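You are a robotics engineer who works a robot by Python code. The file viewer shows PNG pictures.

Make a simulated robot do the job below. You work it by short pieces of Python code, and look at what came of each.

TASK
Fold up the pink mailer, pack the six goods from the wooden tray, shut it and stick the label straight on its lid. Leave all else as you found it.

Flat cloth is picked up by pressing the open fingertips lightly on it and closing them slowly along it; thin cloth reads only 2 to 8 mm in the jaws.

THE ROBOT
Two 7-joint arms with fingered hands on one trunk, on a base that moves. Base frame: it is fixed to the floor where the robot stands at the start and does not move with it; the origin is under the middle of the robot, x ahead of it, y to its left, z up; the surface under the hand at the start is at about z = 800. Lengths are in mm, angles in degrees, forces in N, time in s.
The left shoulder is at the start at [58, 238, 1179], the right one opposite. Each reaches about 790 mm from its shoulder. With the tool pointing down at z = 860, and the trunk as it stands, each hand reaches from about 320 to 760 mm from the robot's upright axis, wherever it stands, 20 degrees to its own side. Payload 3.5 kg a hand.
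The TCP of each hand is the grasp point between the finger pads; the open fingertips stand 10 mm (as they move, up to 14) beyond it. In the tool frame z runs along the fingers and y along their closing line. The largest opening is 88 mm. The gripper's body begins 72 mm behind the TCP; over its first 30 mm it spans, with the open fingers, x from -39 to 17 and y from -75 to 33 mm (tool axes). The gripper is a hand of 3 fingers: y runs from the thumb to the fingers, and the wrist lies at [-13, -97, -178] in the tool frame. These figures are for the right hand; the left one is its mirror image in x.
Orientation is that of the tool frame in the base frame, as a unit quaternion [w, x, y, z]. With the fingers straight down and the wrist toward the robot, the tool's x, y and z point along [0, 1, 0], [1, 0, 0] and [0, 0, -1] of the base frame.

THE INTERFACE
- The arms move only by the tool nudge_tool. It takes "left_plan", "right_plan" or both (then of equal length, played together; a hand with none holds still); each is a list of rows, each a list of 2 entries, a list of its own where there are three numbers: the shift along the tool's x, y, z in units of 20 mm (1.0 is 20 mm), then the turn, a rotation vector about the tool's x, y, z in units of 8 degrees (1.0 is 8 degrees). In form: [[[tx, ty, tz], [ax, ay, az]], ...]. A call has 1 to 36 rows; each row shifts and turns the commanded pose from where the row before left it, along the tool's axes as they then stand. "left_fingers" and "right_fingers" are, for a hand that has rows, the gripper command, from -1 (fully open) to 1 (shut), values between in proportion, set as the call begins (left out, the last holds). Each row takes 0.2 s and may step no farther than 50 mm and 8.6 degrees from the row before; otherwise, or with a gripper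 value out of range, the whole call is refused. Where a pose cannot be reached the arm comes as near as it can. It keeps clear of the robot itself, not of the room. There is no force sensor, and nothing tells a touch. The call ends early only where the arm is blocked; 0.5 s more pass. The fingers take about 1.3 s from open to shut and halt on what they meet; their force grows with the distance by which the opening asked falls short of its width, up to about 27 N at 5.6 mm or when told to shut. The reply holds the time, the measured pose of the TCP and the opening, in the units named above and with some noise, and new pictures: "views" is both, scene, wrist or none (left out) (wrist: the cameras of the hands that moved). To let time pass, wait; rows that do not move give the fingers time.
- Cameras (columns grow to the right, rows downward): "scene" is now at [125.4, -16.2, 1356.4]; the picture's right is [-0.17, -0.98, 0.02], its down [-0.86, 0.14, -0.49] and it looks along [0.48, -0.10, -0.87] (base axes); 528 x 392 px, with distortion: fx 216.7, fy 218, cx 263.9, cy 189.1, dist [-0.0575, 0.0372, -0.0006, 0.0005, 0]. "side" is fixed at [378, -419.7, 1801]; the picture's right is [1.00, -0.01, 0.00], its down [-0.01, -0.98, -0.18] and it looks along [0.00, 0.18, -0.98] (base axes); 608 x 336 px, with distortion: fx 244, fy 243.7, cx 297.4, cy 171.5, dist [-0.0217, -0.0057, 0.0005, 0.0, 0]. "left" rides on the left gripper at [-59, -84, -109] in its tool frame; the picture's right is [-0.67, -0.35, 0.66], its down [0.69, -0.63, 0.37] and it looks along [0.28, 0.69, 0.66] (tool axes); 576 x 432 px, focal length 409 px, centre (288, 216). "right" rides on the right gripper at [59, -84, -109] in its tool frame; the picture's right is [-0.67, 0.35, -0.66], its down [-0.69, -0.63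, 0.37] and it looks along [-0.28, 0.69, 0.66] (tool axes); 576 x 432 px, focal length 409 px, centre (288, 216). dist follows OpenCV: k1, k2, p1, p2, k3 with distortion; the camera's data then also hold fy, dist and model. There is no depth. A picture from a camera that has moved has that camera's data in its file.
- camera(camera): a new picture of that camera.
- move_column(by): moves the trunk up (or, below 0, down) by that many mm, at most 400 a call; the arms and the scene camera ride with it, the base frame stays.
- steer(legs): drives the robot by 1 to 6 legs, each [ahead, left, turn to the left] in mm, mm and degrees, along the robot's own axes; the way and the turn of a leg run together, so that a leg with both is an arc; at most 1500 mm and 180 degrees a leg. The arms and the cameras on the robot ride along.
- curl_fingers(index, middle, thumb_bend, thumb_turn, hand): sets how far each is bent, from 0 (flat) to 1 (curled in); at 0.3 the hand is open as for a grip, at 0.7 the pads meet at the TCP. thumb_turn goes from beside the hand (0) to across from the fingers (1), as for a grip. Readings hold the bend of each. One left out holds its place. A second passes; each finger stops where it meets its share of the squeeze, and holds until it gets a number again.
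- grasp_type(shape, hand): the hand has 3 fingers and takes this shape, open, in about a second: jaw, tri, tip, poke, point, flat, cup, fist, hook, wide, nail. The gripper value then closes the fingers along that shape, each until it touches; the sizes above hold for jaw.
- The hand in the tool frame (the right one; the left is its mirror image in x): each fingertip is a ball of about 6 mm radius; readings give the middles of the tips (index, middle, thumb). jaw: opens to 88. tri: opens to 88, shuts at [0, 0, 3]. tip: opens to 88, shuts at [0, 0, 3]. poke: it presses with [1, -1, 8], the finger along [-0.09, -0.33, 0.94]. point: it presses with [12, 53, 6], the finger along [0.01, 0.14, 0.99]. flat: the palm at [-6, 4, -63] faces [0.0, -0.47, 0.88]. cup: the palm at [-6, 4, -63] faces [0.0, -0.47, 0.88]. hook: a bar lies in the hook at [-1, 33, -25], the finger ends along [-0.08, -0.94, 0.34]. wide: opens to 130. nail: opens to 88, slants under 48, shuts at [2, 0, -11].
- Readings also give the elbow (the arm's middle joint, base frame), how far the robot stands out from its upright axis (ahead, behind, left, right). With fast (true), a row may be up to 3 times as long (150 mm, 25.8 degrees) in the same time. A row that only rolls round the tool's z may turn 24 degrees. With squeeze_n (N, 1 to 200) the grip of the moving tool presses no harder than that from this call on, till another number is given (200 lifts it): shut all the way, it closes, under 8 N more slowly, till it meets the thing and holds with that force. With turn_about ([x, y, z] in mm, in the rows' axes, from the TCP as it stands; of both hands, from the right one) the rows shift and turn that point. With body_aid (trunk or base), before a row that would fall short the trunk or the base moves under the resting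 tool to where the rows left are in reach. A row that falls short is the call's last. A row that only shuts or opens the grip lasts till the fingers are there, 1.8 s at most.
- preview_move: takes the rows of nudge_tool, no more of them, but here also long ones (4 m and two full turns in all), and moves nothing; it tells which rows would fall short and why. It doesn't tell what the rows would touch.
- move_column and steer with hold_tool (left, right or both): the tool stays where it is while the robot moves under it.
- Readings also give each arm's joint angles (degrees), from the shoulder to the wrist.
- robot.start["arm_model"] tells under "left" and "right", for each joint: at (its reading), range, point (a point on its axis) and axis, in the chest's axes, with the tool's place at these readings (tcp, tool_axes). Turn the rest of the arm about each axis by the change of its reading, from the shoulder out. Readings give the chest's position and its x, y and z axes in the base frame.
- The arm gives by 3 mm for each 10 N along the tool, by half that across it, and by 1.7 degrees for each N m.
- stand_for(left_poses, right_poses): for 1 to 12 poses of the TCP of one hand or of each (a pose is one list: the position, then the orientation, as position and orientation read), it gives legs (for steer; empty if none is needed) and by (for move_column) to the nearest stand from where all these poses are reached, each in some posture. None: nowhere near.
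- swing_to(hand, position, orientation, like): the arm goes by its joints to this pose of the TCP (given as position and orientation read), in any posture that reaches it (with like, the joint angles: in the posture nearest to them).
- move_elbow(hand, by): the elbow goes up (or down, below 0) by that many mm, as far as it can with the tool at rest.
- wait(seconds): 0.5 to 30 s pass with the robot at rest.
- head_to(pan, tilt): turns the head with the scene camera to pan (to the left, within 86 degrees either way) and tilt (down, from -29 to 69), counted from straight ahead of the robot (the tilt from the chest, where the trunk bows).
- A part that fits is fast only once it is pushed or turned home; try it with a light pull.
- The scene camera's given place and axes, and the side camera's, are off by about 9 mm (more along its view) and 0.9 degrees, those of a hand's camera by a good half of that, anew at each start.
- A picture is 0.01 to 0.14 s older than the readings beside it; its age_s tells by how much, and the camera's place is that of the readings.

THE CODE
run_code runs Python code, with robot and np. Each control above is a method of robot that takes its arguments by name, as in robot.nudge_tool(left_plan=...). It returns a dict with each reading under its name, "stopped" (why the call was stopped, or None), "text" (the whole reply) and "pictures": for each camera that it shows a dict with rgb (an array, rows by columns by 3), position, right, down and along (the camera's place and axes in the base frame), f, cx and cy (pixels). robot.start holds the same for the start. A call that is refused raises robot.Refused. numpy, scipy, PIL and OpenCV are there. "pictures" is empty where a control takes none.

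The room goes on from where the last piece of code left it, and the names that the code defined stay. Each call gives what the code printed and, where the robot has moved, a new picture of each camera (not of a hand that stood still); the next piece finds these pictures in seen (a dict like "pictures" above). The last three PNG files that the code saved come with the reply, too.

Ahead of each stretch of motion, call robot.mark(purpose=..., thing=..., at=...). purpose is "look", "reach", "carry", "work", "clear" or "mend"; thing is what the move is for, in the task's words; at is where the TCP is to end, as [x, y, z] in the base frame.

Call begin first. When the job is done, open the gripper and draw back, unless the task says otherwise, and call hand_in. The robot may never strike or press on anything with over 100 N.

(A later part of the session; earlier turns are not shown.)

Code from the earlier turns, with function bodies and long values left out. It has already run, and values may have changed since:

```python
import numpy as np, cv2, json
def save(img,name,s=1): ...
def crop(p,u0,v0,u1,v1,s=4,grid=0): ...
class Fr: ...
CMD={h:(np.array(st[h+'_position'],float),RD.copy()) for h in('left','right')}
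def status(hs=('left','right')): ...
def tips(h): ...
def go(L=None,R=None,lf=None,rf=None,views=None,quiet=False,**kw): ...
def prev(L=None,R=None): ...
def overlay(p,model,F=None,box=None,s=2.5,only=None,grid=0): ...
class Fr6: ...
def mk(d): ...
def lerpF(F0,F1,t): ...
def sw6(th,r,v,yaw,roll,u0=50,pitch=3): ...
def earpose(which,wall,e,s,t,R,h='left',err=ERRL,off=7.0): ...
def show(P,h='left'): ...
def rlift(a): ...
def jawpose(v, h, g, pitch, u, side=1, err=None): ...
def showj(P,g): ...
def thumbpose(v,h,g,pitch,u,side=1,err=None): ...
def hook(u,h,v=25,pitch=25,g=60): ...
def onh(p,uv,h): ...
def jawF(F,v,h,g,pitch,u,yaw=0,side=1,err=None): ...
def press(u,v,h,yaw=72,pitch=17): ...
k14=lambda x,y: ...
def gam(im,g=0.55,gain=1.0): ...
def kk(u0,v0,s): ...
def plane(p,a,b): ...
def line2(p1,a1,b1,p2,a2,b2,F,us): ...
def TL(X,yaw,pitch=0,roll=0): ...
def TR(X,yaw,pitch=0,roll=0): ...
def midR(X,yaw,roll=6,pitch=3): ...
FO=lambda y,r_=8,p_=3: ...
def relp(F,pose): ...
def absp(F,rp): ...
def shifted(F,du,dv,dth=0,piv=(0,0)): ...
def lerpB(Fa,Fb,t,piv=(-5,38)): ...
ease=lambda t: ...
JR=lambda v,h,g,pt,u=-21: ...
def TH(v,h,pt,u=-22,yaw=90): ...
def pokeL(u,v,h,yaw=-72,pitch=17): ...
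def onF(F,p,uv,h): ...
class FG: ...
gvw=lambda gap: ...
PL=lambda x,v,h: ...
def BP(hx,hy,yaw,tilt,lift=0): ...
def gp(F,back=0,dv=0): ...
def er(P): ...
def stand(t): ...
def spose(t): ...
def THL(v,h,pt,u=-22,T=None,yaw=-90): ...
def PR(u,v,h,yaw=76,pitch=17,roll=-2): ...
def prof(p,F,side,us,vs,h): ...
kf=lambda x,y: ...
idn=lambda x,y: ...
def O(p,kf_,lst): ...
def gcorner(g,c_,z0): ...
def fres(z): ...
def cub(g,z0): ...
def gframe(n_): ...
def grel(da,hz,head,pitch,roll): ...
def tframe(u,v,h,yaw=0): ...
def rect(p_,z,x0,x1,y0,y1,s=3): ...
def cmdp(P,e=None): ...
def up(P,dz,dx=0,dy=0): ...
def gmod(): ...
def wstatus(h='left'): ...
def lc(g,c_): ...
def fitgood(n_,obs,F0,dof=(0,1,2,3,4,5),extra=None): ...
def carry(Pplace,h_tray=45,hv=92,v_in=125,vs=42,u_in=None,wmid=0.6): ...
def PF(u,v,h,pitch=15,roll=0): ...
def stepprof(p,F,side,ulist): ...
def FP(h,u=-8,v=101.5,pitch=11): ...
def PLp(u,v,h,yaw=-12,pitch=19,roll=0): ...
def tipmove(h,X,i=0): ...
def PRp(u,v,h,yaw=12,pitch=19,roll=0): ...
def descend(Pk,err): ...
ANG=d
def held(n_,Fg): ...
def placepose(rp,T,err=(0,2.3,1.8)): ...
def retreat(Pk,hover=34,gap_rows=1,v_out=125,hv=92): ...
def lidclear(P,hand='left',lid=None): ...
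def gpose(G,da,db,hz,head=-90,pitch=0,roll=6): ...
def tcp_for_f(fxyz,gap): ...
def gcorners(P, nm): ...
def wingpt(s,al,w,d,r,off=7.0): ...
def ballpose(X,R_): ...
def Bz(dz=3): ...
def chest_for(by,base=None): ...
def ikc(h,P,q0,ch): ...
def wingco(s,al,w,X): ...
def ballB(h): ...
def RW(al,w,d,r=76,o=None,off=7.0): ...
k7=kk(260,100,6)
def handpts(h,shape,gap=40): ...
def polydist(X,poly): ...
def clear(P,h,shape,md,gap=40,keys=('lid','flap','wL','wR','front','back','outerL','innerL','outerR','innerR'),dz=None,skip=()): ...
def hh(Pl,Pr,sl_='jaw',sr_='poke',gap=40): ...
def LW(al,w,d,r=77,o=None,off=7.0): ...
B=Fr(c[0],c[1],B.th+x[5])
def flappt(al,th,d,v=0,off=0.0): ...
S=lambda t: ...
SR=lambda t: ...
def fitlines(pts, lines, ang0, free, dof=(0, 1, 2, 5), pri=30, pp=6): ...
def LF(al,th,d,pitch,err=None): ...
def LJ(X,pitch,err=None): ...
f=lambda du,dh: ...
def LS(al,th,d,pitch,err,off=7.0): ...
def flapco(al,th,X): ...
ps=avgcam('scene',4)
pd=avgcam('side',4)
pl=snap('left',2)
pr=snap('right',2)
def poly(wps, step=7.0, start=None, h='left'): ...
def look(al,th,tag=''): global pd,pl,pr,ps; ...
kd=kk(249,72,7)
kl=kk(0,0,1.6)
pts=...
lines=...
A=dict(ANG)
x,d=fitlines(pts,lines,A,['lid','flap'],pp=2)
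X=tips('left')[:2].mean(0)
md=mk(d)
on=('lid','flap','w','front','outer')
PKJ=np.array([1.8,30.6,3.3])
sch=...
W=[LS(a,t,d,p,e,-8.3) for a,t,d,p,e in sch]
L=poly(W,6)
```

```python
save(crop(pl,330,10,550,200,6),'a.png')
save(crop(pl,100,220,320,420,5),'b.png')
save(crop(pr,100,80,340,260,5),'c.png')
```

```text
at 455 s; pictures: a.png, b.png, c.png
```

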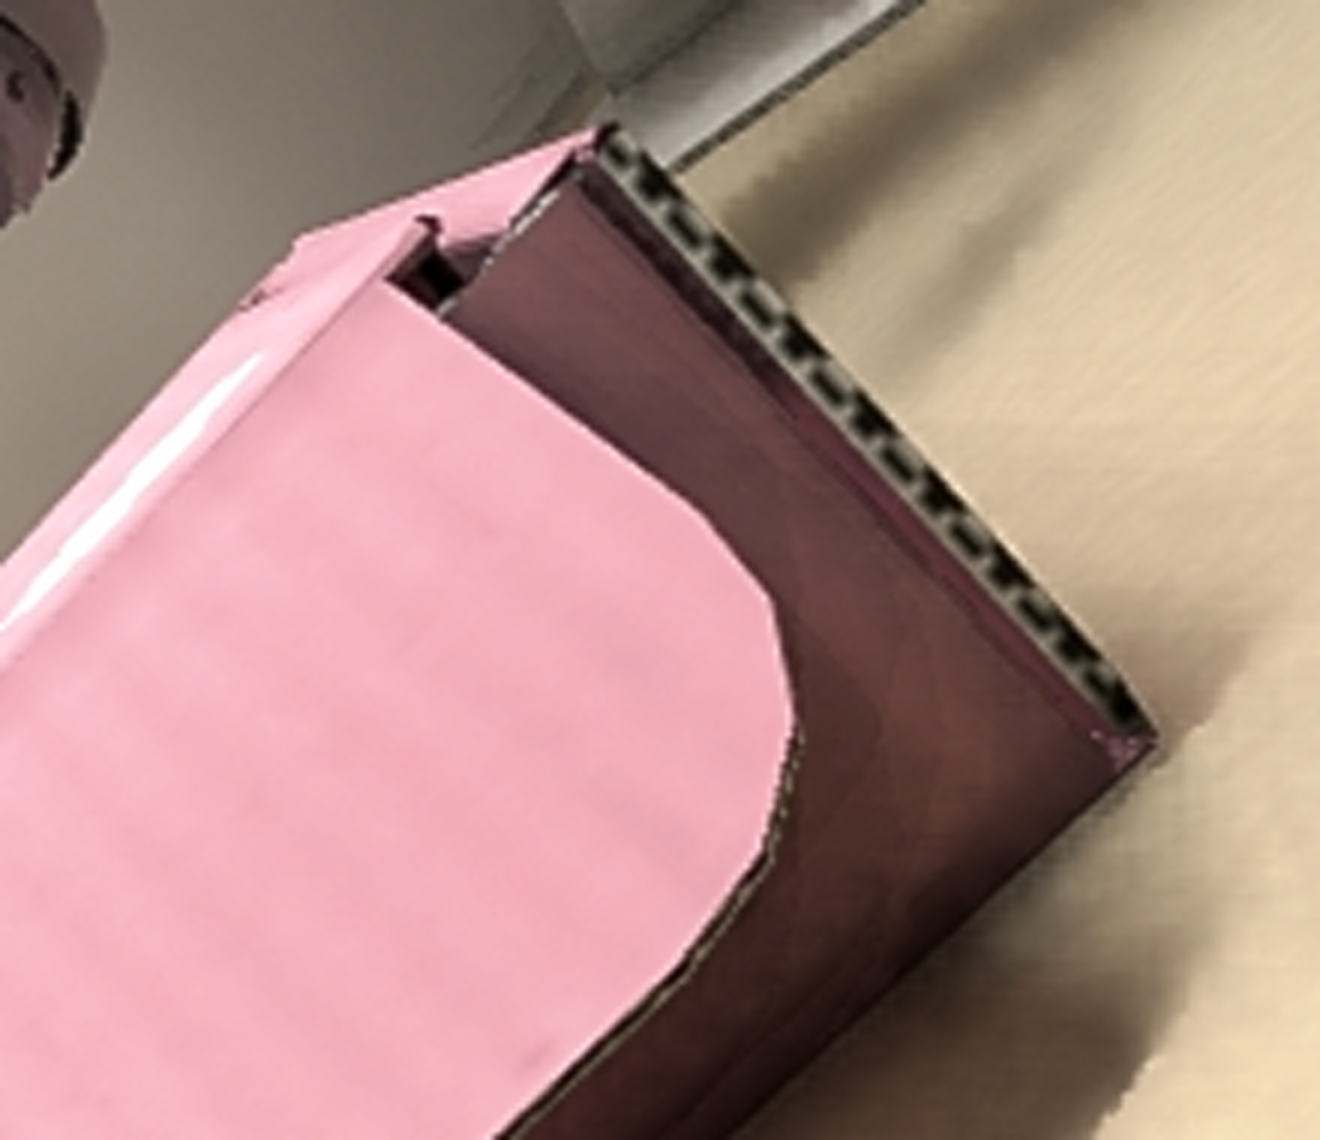

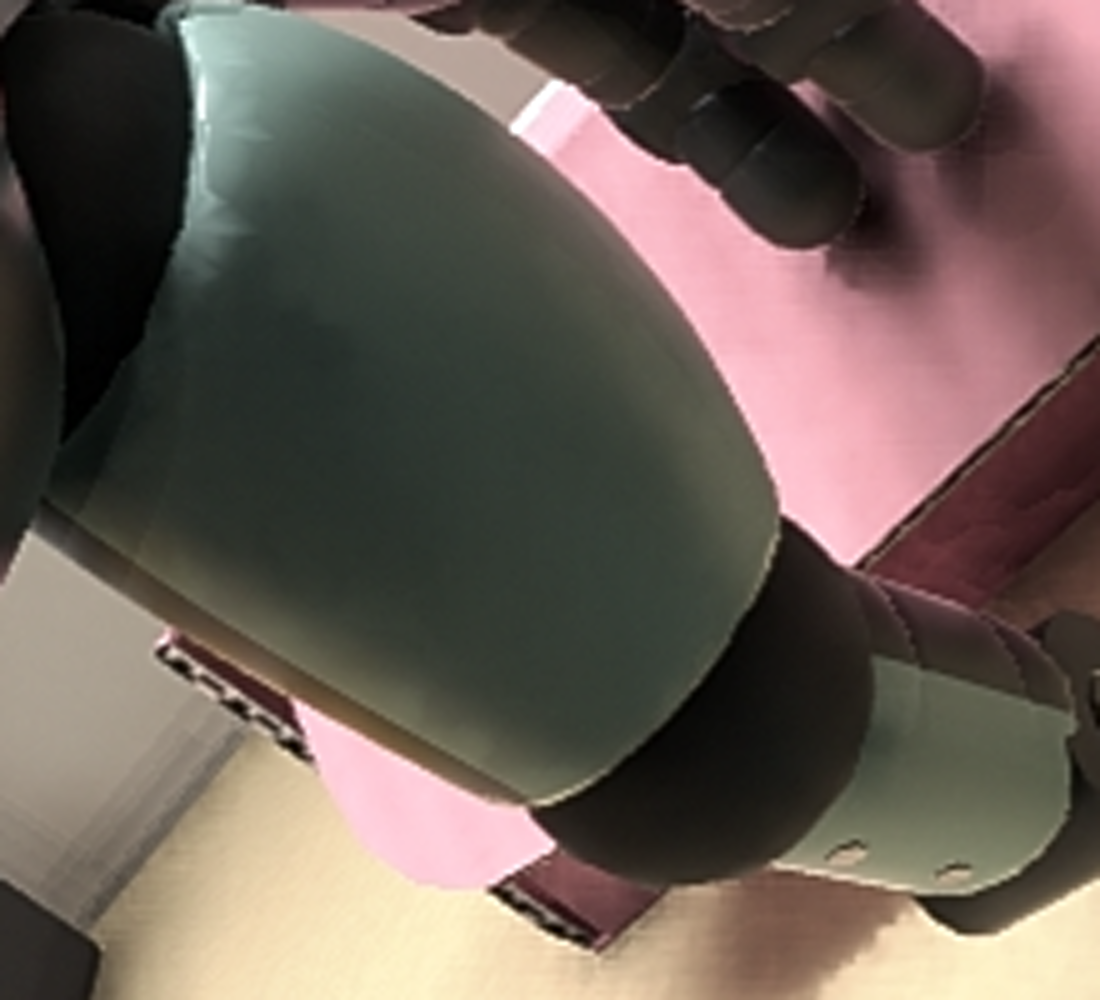

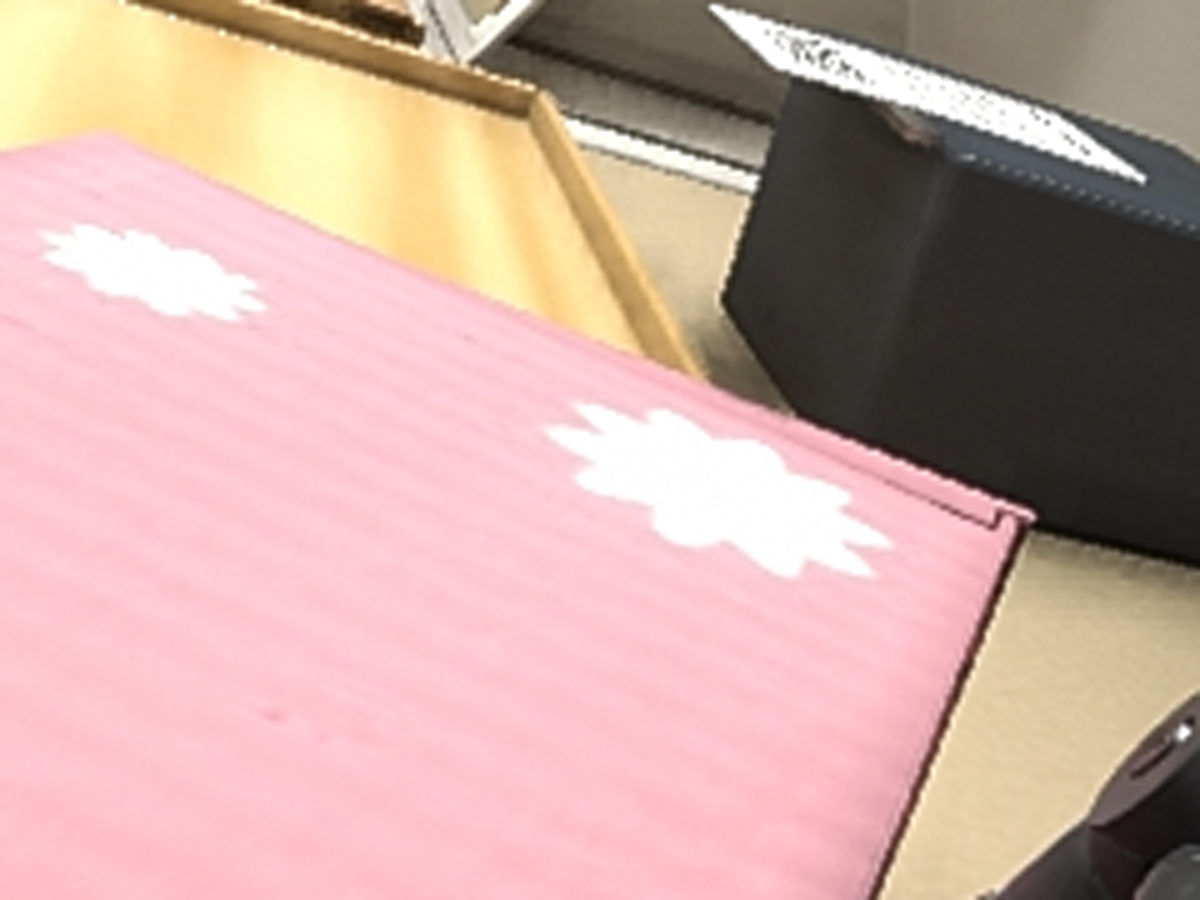

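```python
ka=kk(330,10,6); kb=kk(100,220,5); kc=kk(100,80,5)
pts=[(pl,ka(600,150),'outerR',2),(pl,ka(1140,740),'outerR',3),(pl,kb(168,637),'outerL',2),(pl,kb(600,943),'outerL',3),(pl,ka(438,232),'lid',2),(pr,kc(1025,522),'outerL',1),
     (ps,k7(403,768),'outerR',3),(ps,k7(575,553),'outerR',1),(ps,k7(209,303),'outerL',1),(ps,k7(57,436),'outerL',2),(ps,k7(417,700),'lid',2),(pd,kd(575,283),'outerL',1),(pd,kd(412,186),'outerL',2),(pd,kd(378,590),'outerR',1)]
lines=[(pl,ka(530,1135),'flap',3,4),(pl,kb(870,572),'flap',3,4),(ps,k7(240,722),'flap',3,4),(pd,kd(230,360),'flap',3,4)]
A=dict(ANG); A['lid']=87; A['flap']=50
x,d=fitlines(pts,lines,A,['lid','flap'],dof=(0,1,2,3,4,5),pp=5)
Fn=Fr6(B,x); X=B.p(tips('left')[:2].mean(0)); Xn=(X-Fn.p((0,0,0)))@np.array([Fn.p(e)-Fn.p((0,0,0)) for e in np.eye(3)]).T; print(Xn.round(1),flapco(d['lid'],d['flap'],Xn))
md=mk(d); on=('lid','flap','front','outer')
save(np.hstack([overlay(ps,md,Fn,box=(260,100,410,240),s=6,only=on),cv2.resize(overlay(pd,md,Fn,box=(249,72,359,172),s=7,only=on),(924,840))]),'a.png')
save(np.hstack([overlay(pl,md,Fn,s=1.6,only=on),overlay(pr,md,Fn,s=1.6,only=on+('back',))]),'c.png')
```

```text
pose [ 3.7 -1.5 -1.1 -0.1 -0.6  1.6] {'lid': 88.3, 'flap': 43.7} res [1.3 1.2 0.2 0.6 1.5 0.4 1.6 1.5 0.6 0.5 0.8 0.8 0.9 2.9] [0.3 0.3 2.6 0.5]
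[-79.5   4.   54.2] (27.8, 9.5)
at 455 s; pictures: a.png, c.png
```

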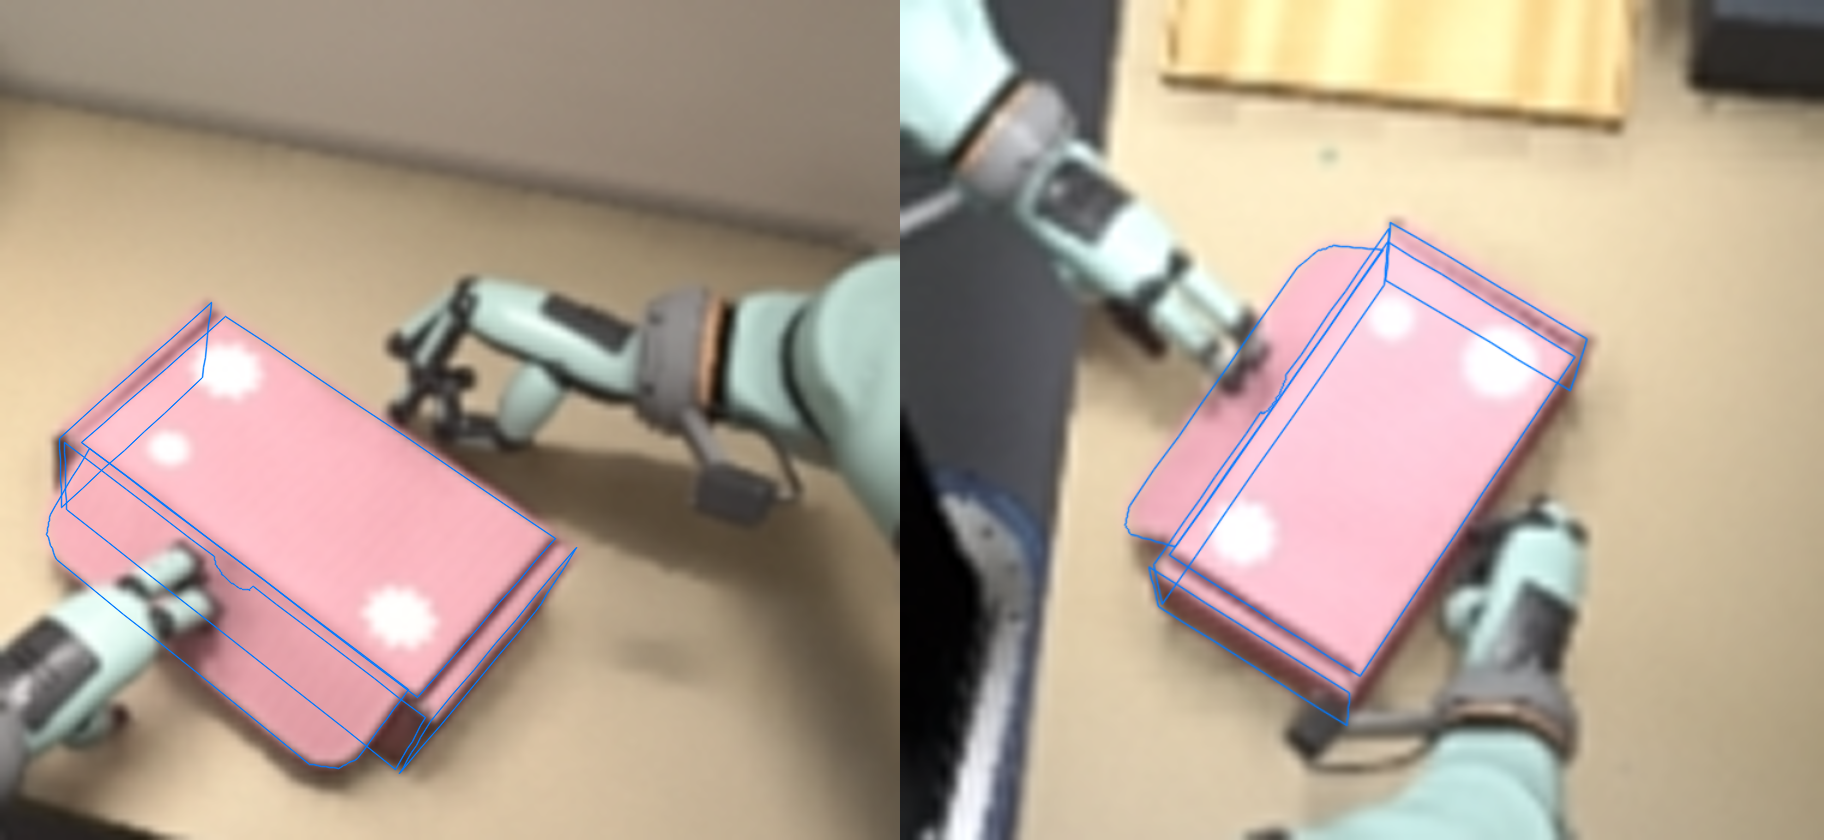

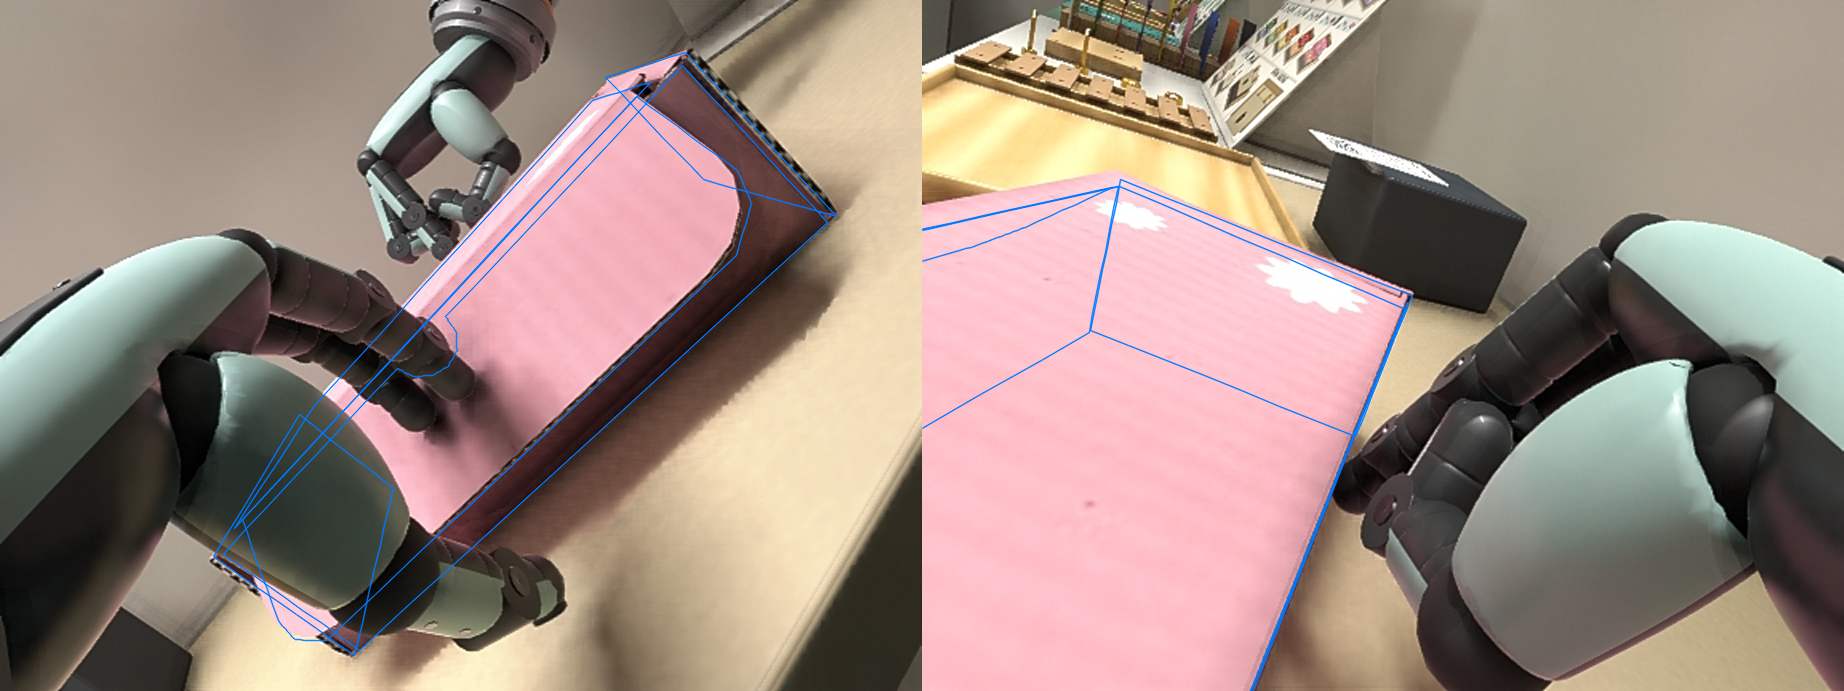

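```python
c=Fn.p((0,0,0)); B=Fr(c[0],c[1],B.th+x[5]); DZ=-0.5
Xc=B.inv(CMD['left'][0]+CMD['left'][1]@PKJ); e0=flappt(88.3,43.7,28.3,0,-8.3)+[0,0,-0.5]-Xc; print(Xc.round(1),e0.round(1),ballB('right').round(1))
def LS2(al,th,d,pitch,err,v=3.0): return LJ(flappt(al,th,d,v,-8.3),pitch,err)
sch=[(87,53,28,33,(-5,0.5,4)),(85,64,27.5,36,(-6,0.5,3.5)),(82,73,27.3,39,(-7,0.5,3)),(77,80,27.2,42,(-7.5,0.5,2.5))]
W=[LS2(*s) for s in sch]
L=poly(W,5); print(len(L),[B.inv(w[0]+w[1]@PKJ).round(1).tolist() for w in W])
print([B.inv(w[0]+w[1]@np.array([0,-32,1.4])).round(1).tolist() for w in W])
```

```text
[-74.6   3.3  48.1] [-4.5 -3.3  4.3] [62.3 -2.6 52.3]
5 [[-71.7, 2.5, 48.1], [-67.4, 2.5, 49.2], [-63.5, 2.5, 53.4], [-60.5, 2.5, 62.6]]
[[-125.2, 0.7, 15.6], [-119.1, 0.7, 13.9], [-113.3, 0.7, 15.4], [-108.3, 0.7, 22.1]]
at 455 s; pictures: none, as the robot has not moved
```

```python
W=[LS2(*s,v=3.6) for s in sch]; L=poly(W,4.5); prev(L)
robot.mark(purpose='work',thing='mailer tuck flap',at=L[-1][0].round().tolist())
go(L); status(['right'])
look(77,80)
```

```text
every row is in reach
left fingertips at the last pose, as now bent (base frame): [[369.0, -18.0, 863.0], [377.0, -6.0, 865.0], [333.0, 12.0, 824.0]]
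t 456.7
left B [-87.5  -0.1  49.7] err [-2.1 -1.4  5.1] aerr [0.  0.  0.6] gap 52.1 bend [0.45, 0.47, 0.47, 1.0] q [8.9, 39.2, -57.6, 122.0, -38.6, -52.4, 93.9] elb [120.2, 389.0, 948.0]
   tips(B) [[-60.9, -5.0, 69.3], [-61.9, 9.2, 69.0], [-110.4, -0.4, 27.2]] tool [[-5.1, 32.9, 3.2], [9.1, 32.0, 2.8], [-0.1, -32.1, 1.4]]
right B [66.7 -1.  54.5] err [ 4.3  2.7 -0.9] aerr [-0.4 -0.3 -0. ] gap 0.1 bend [0.69, 0.93, 1.0, 1.0] q [53.0, 19.5, -42.2, 49.3, 135.1, -68.7, -39.4] elb [190.9, -328.8, 1021.1]
   tips(B) [[64.1, 2.5, 53.8], [91.4, -19.7, 81.2], [77.7, -17.8, 82.8]] tool [[1.5, 2.7, 3.2], [-6.9, -3.9, -40.1], [5.6, -2.8, -34.1]]
ball [-61.4   2.1  69.2] flapco (20.9, 3.8)
at 457 s; pictures: scene, left, side, a.png, b.png, c.png
```

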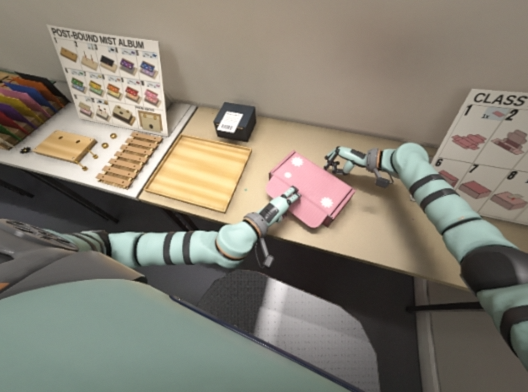

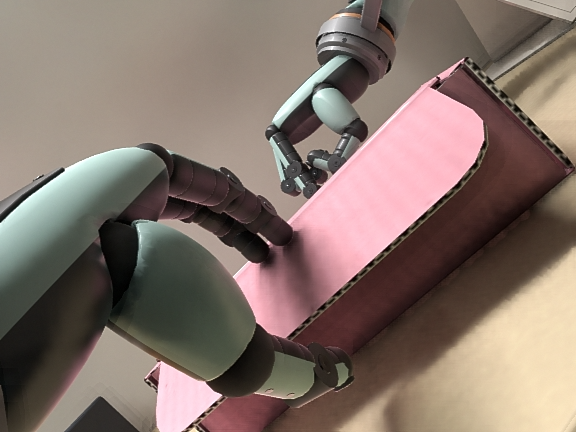

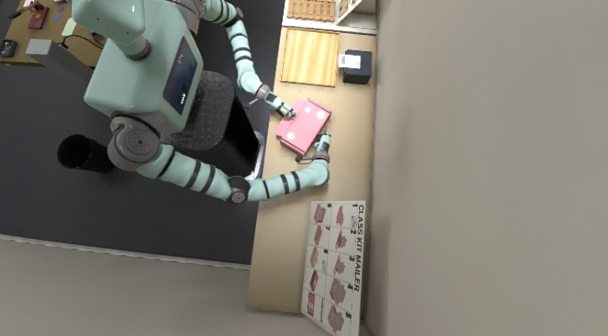

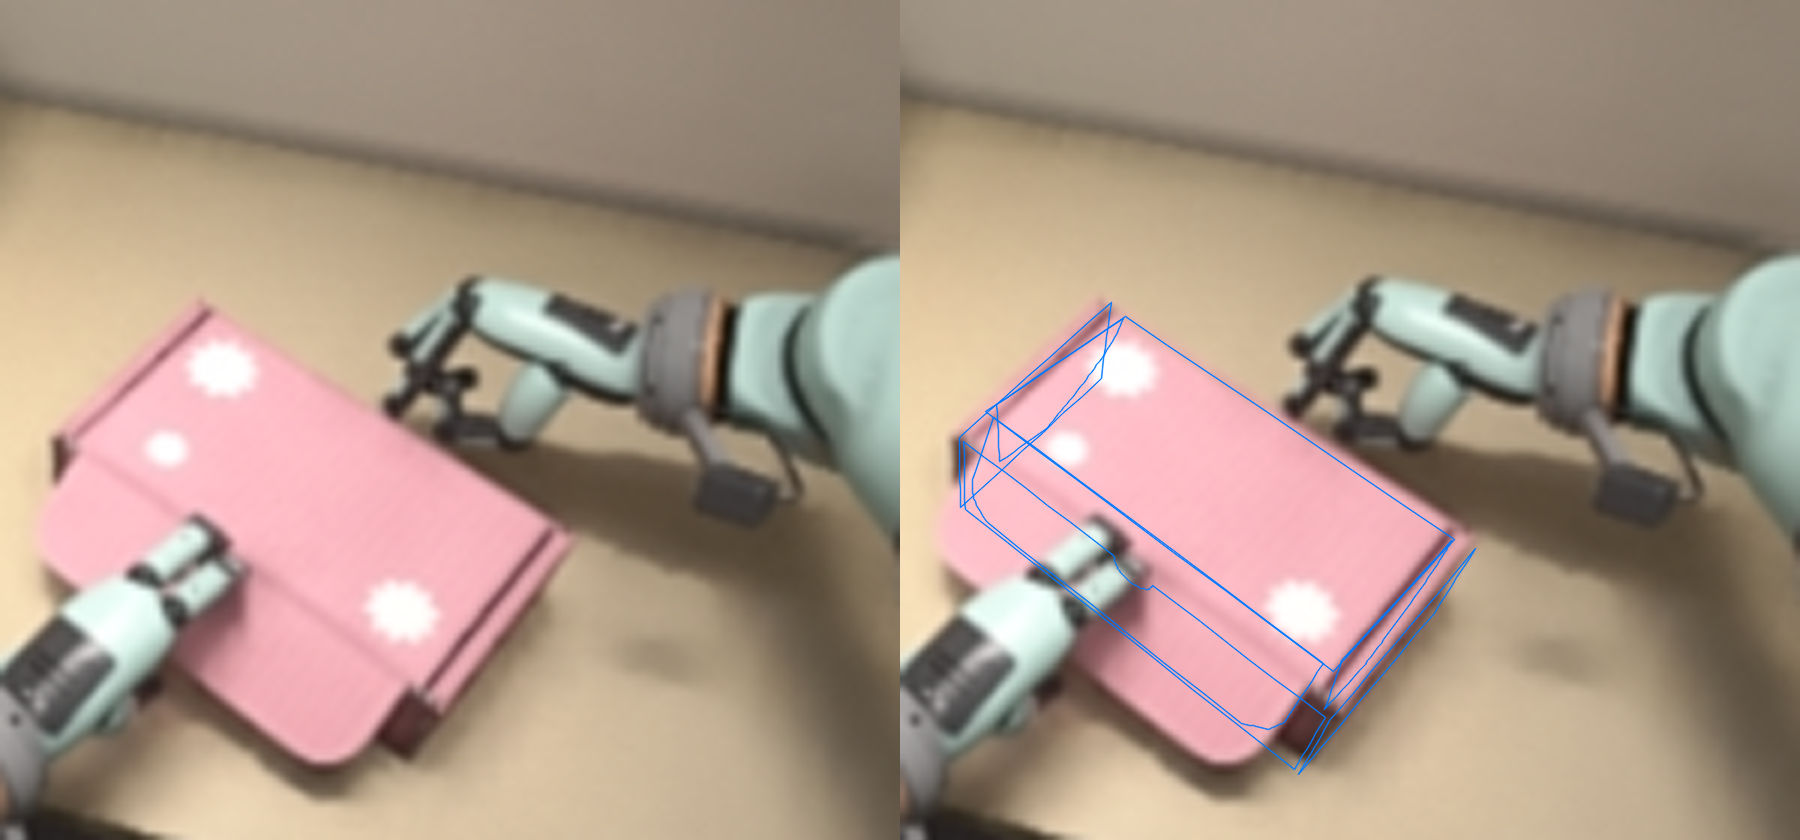

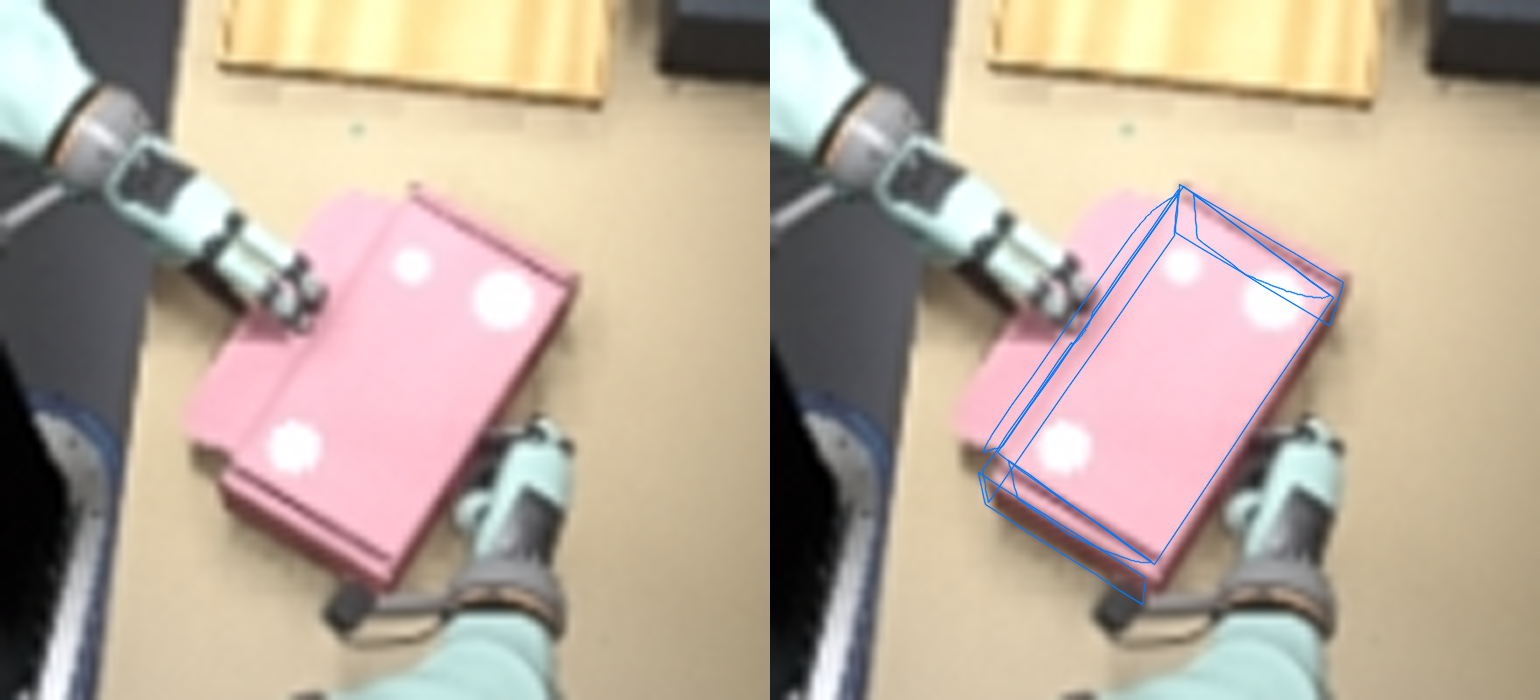

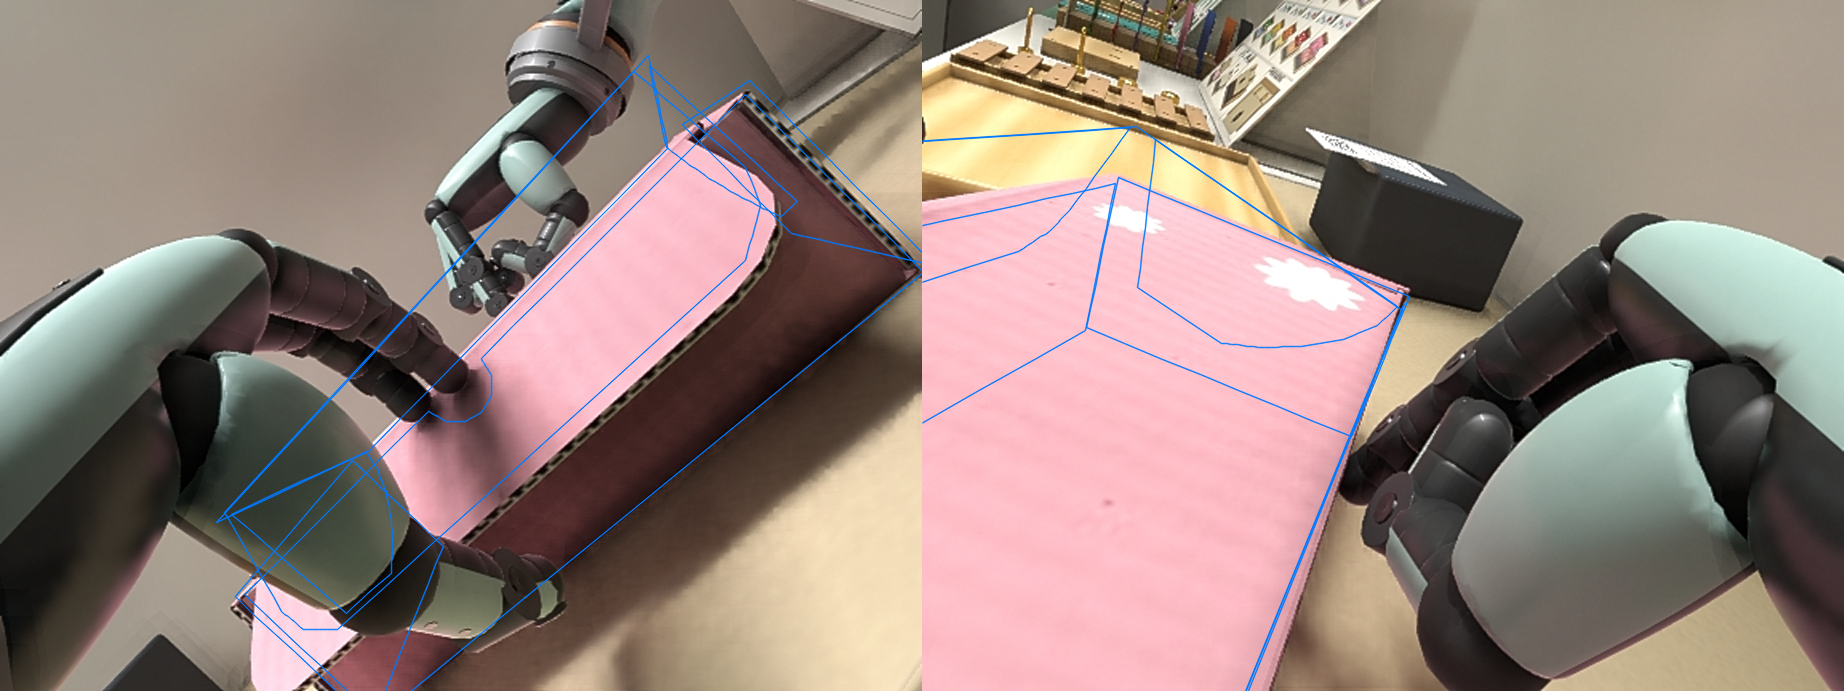

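```python
save(crop(pl,380,30,576,220,6),'a.png')
save(crop(pl,120,200,340,432,5),'b.png')
save(crop(pr,100,80,340,260,5),'c.png')
```

```text
at 457 s; pictures: a.png, b.png, c.png
```

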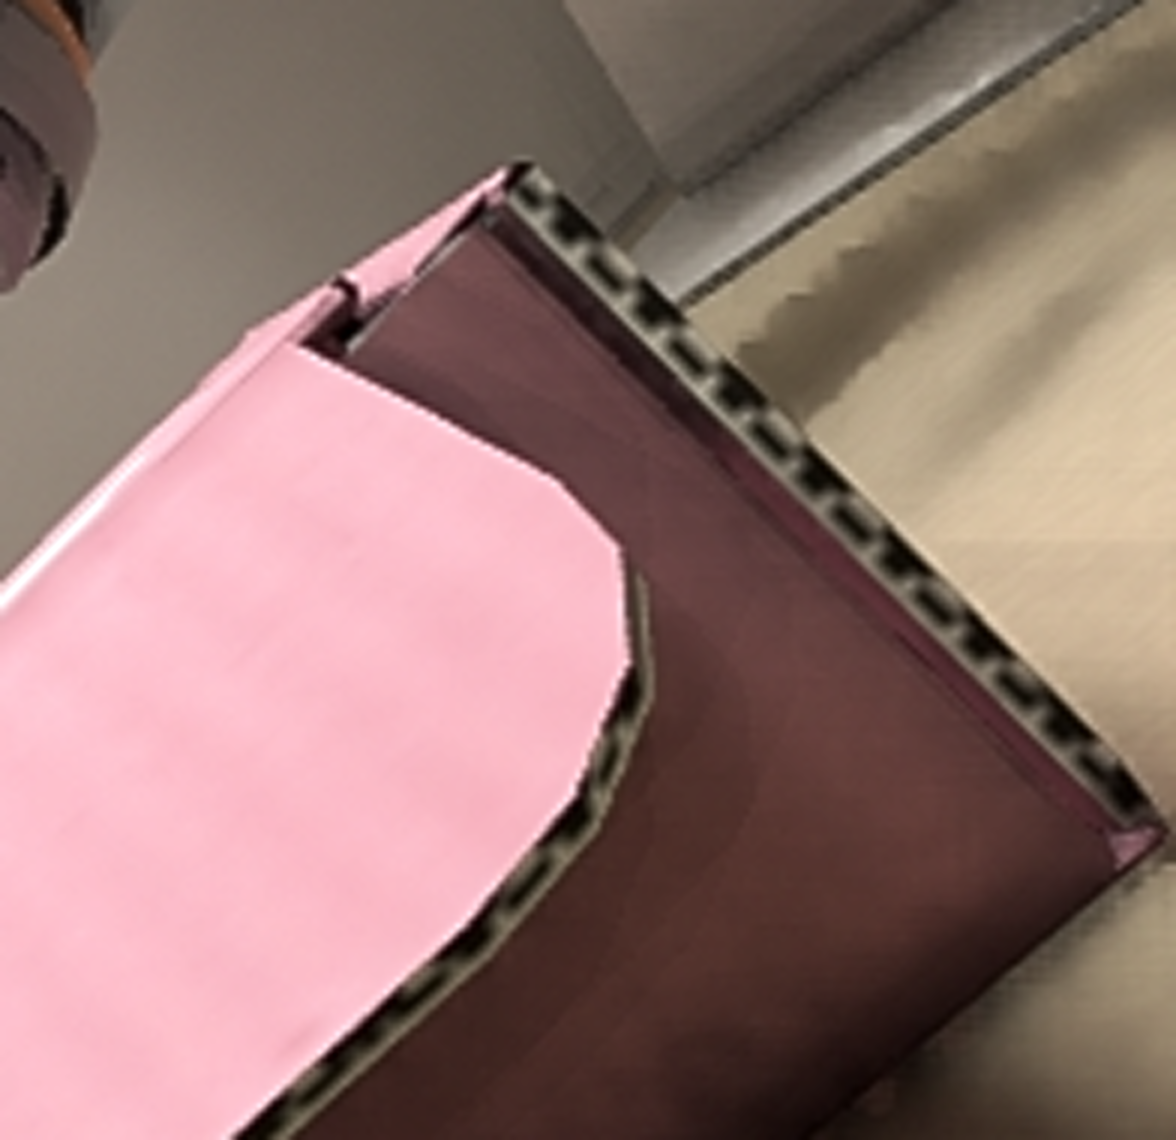

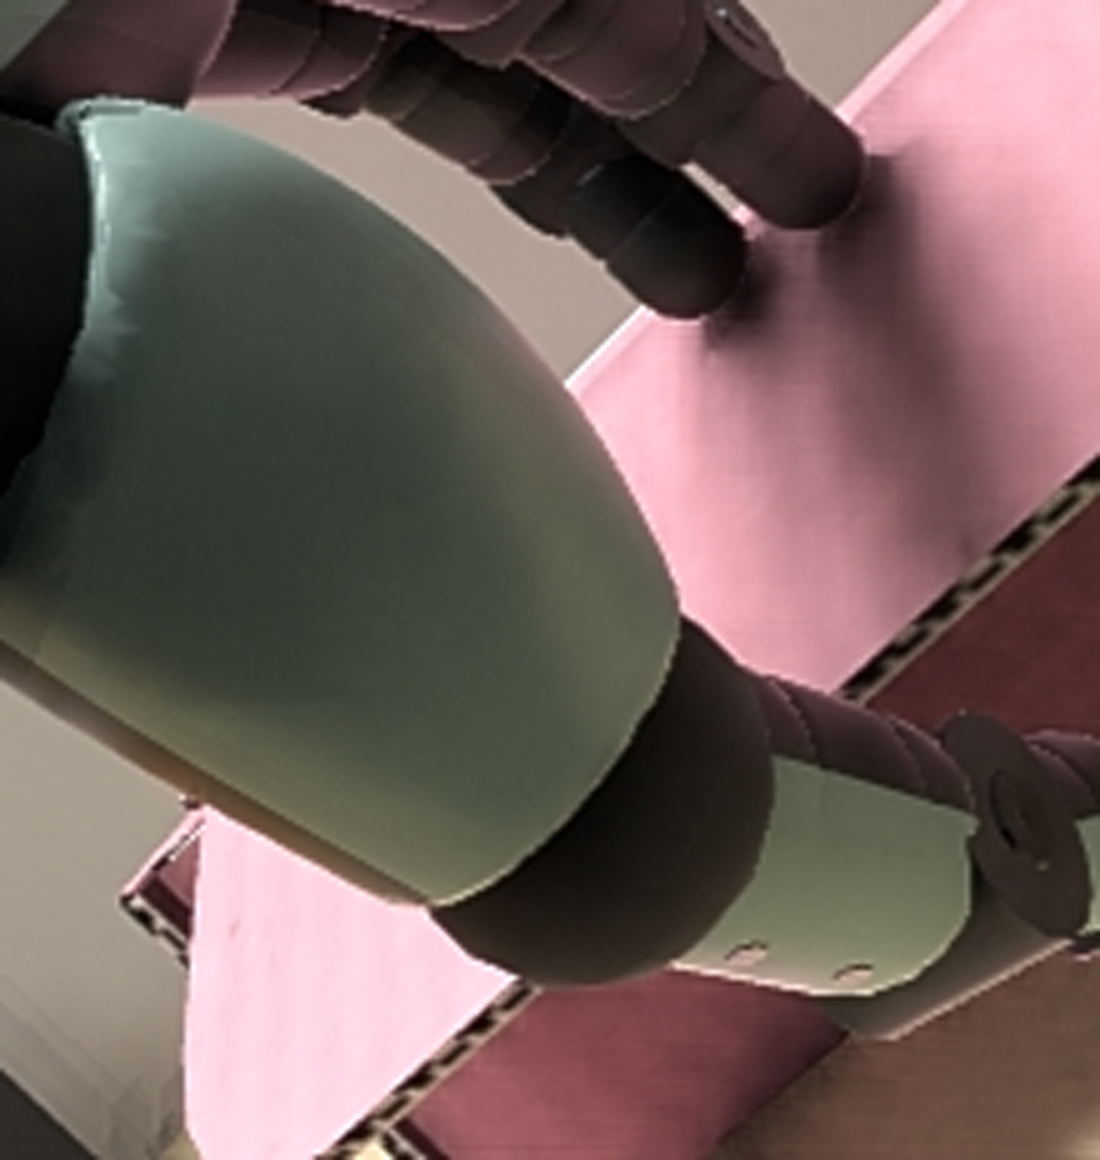

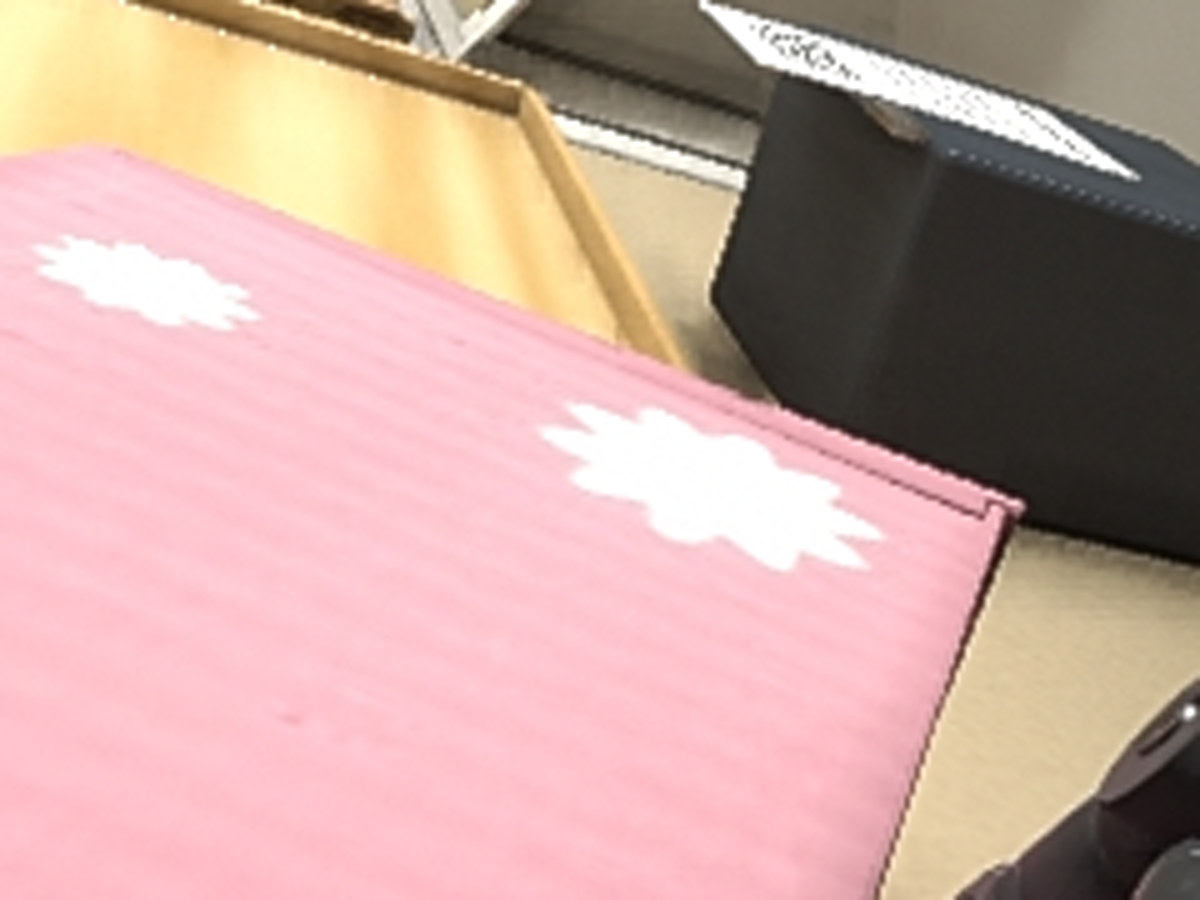

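```python
ka=kk(380,30,6); kb=kk(120,200,5); kc=kk(100,80,5)
pts=[(pl,ka(512,190),'outerR',2),(pl,ka(1143,825),'outerR',3),(pl,kb(135,893),'outerL',2),(pl,ka(355,297),'lid',2),(pr,kc(1013,512),'outerL',1),
     (ps,k7(408,757),'outerR',3),(ps,k7(575,540),'outerR',1),(ps,k7(204,300),'outerL',1),(ps,k7(56,436),'outerL',2),(ps,k7(421,692),'lid',2),(pd,kd(578,278),'outerL',1),(pd,kd(413,186),'outerL',2)]
lines=[(pl,ka(285,1135),'flap',3,4),(pl,kb(862,700),'flap',3,4),(pl,kb(425,1100),'flap',3,4),(ps,k7(240,728),'flap',3,4),(pd,kd(220,350),'flap',3,4)]
A=dict(ANG); A['lid']=89; A['flap']=30
x,d=fitlines(pts,lines,A,['lid','flap'],dof=(0,1,2,3,4,5),pp=5)
def inF(Fn,X): return (X-Fn.p((0,0,0)))@np.array([Fn.p(e)-Fn.p((0,0,0)) for e in np.eye(3)]).T
Fn=Fr6(B,x); Xn=inF(Fn,B.p(tips('left')[:2].mean(0))); print(Xn.round(1),flapco(d['lid'],d['flap'],Xn), inF(Fn,B.p(ballB('right'))).round(1))
md=mk(d); on=('lid','flap','front','outer')
save(np.hstack([overlay(ps,md,Fn,box=(260,100,410,240),s=6,only=on),cv2.resize(overlay(pd,md,Fn,box=(249,72,359,172),s=7,only=on),(924,840))]),'a.png')
save(np.hstack([overlay(pl,md,Fn,s=1.6,only=on),overlay(pr,md,Fn,s=1.6,only=on+('back',))]),'c.png')
```

```text
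pose [ 3.8  2.7 -0.5 -0.4 -1.6  1.1] {'lid': 88.7, 'flap': 27.3} res [1.5 1.8 0.6 0.9 1.  2.2 1.5 0.7 0.5 1.2 0.6 0.8] [ 0.4 -0.2  0.   3.   0.7]
[-63.2   0.2  71.5] (6.8, 10.6) [61.8 -1.8 52.5]
at 457 s; pictures: a.png, c.png
```

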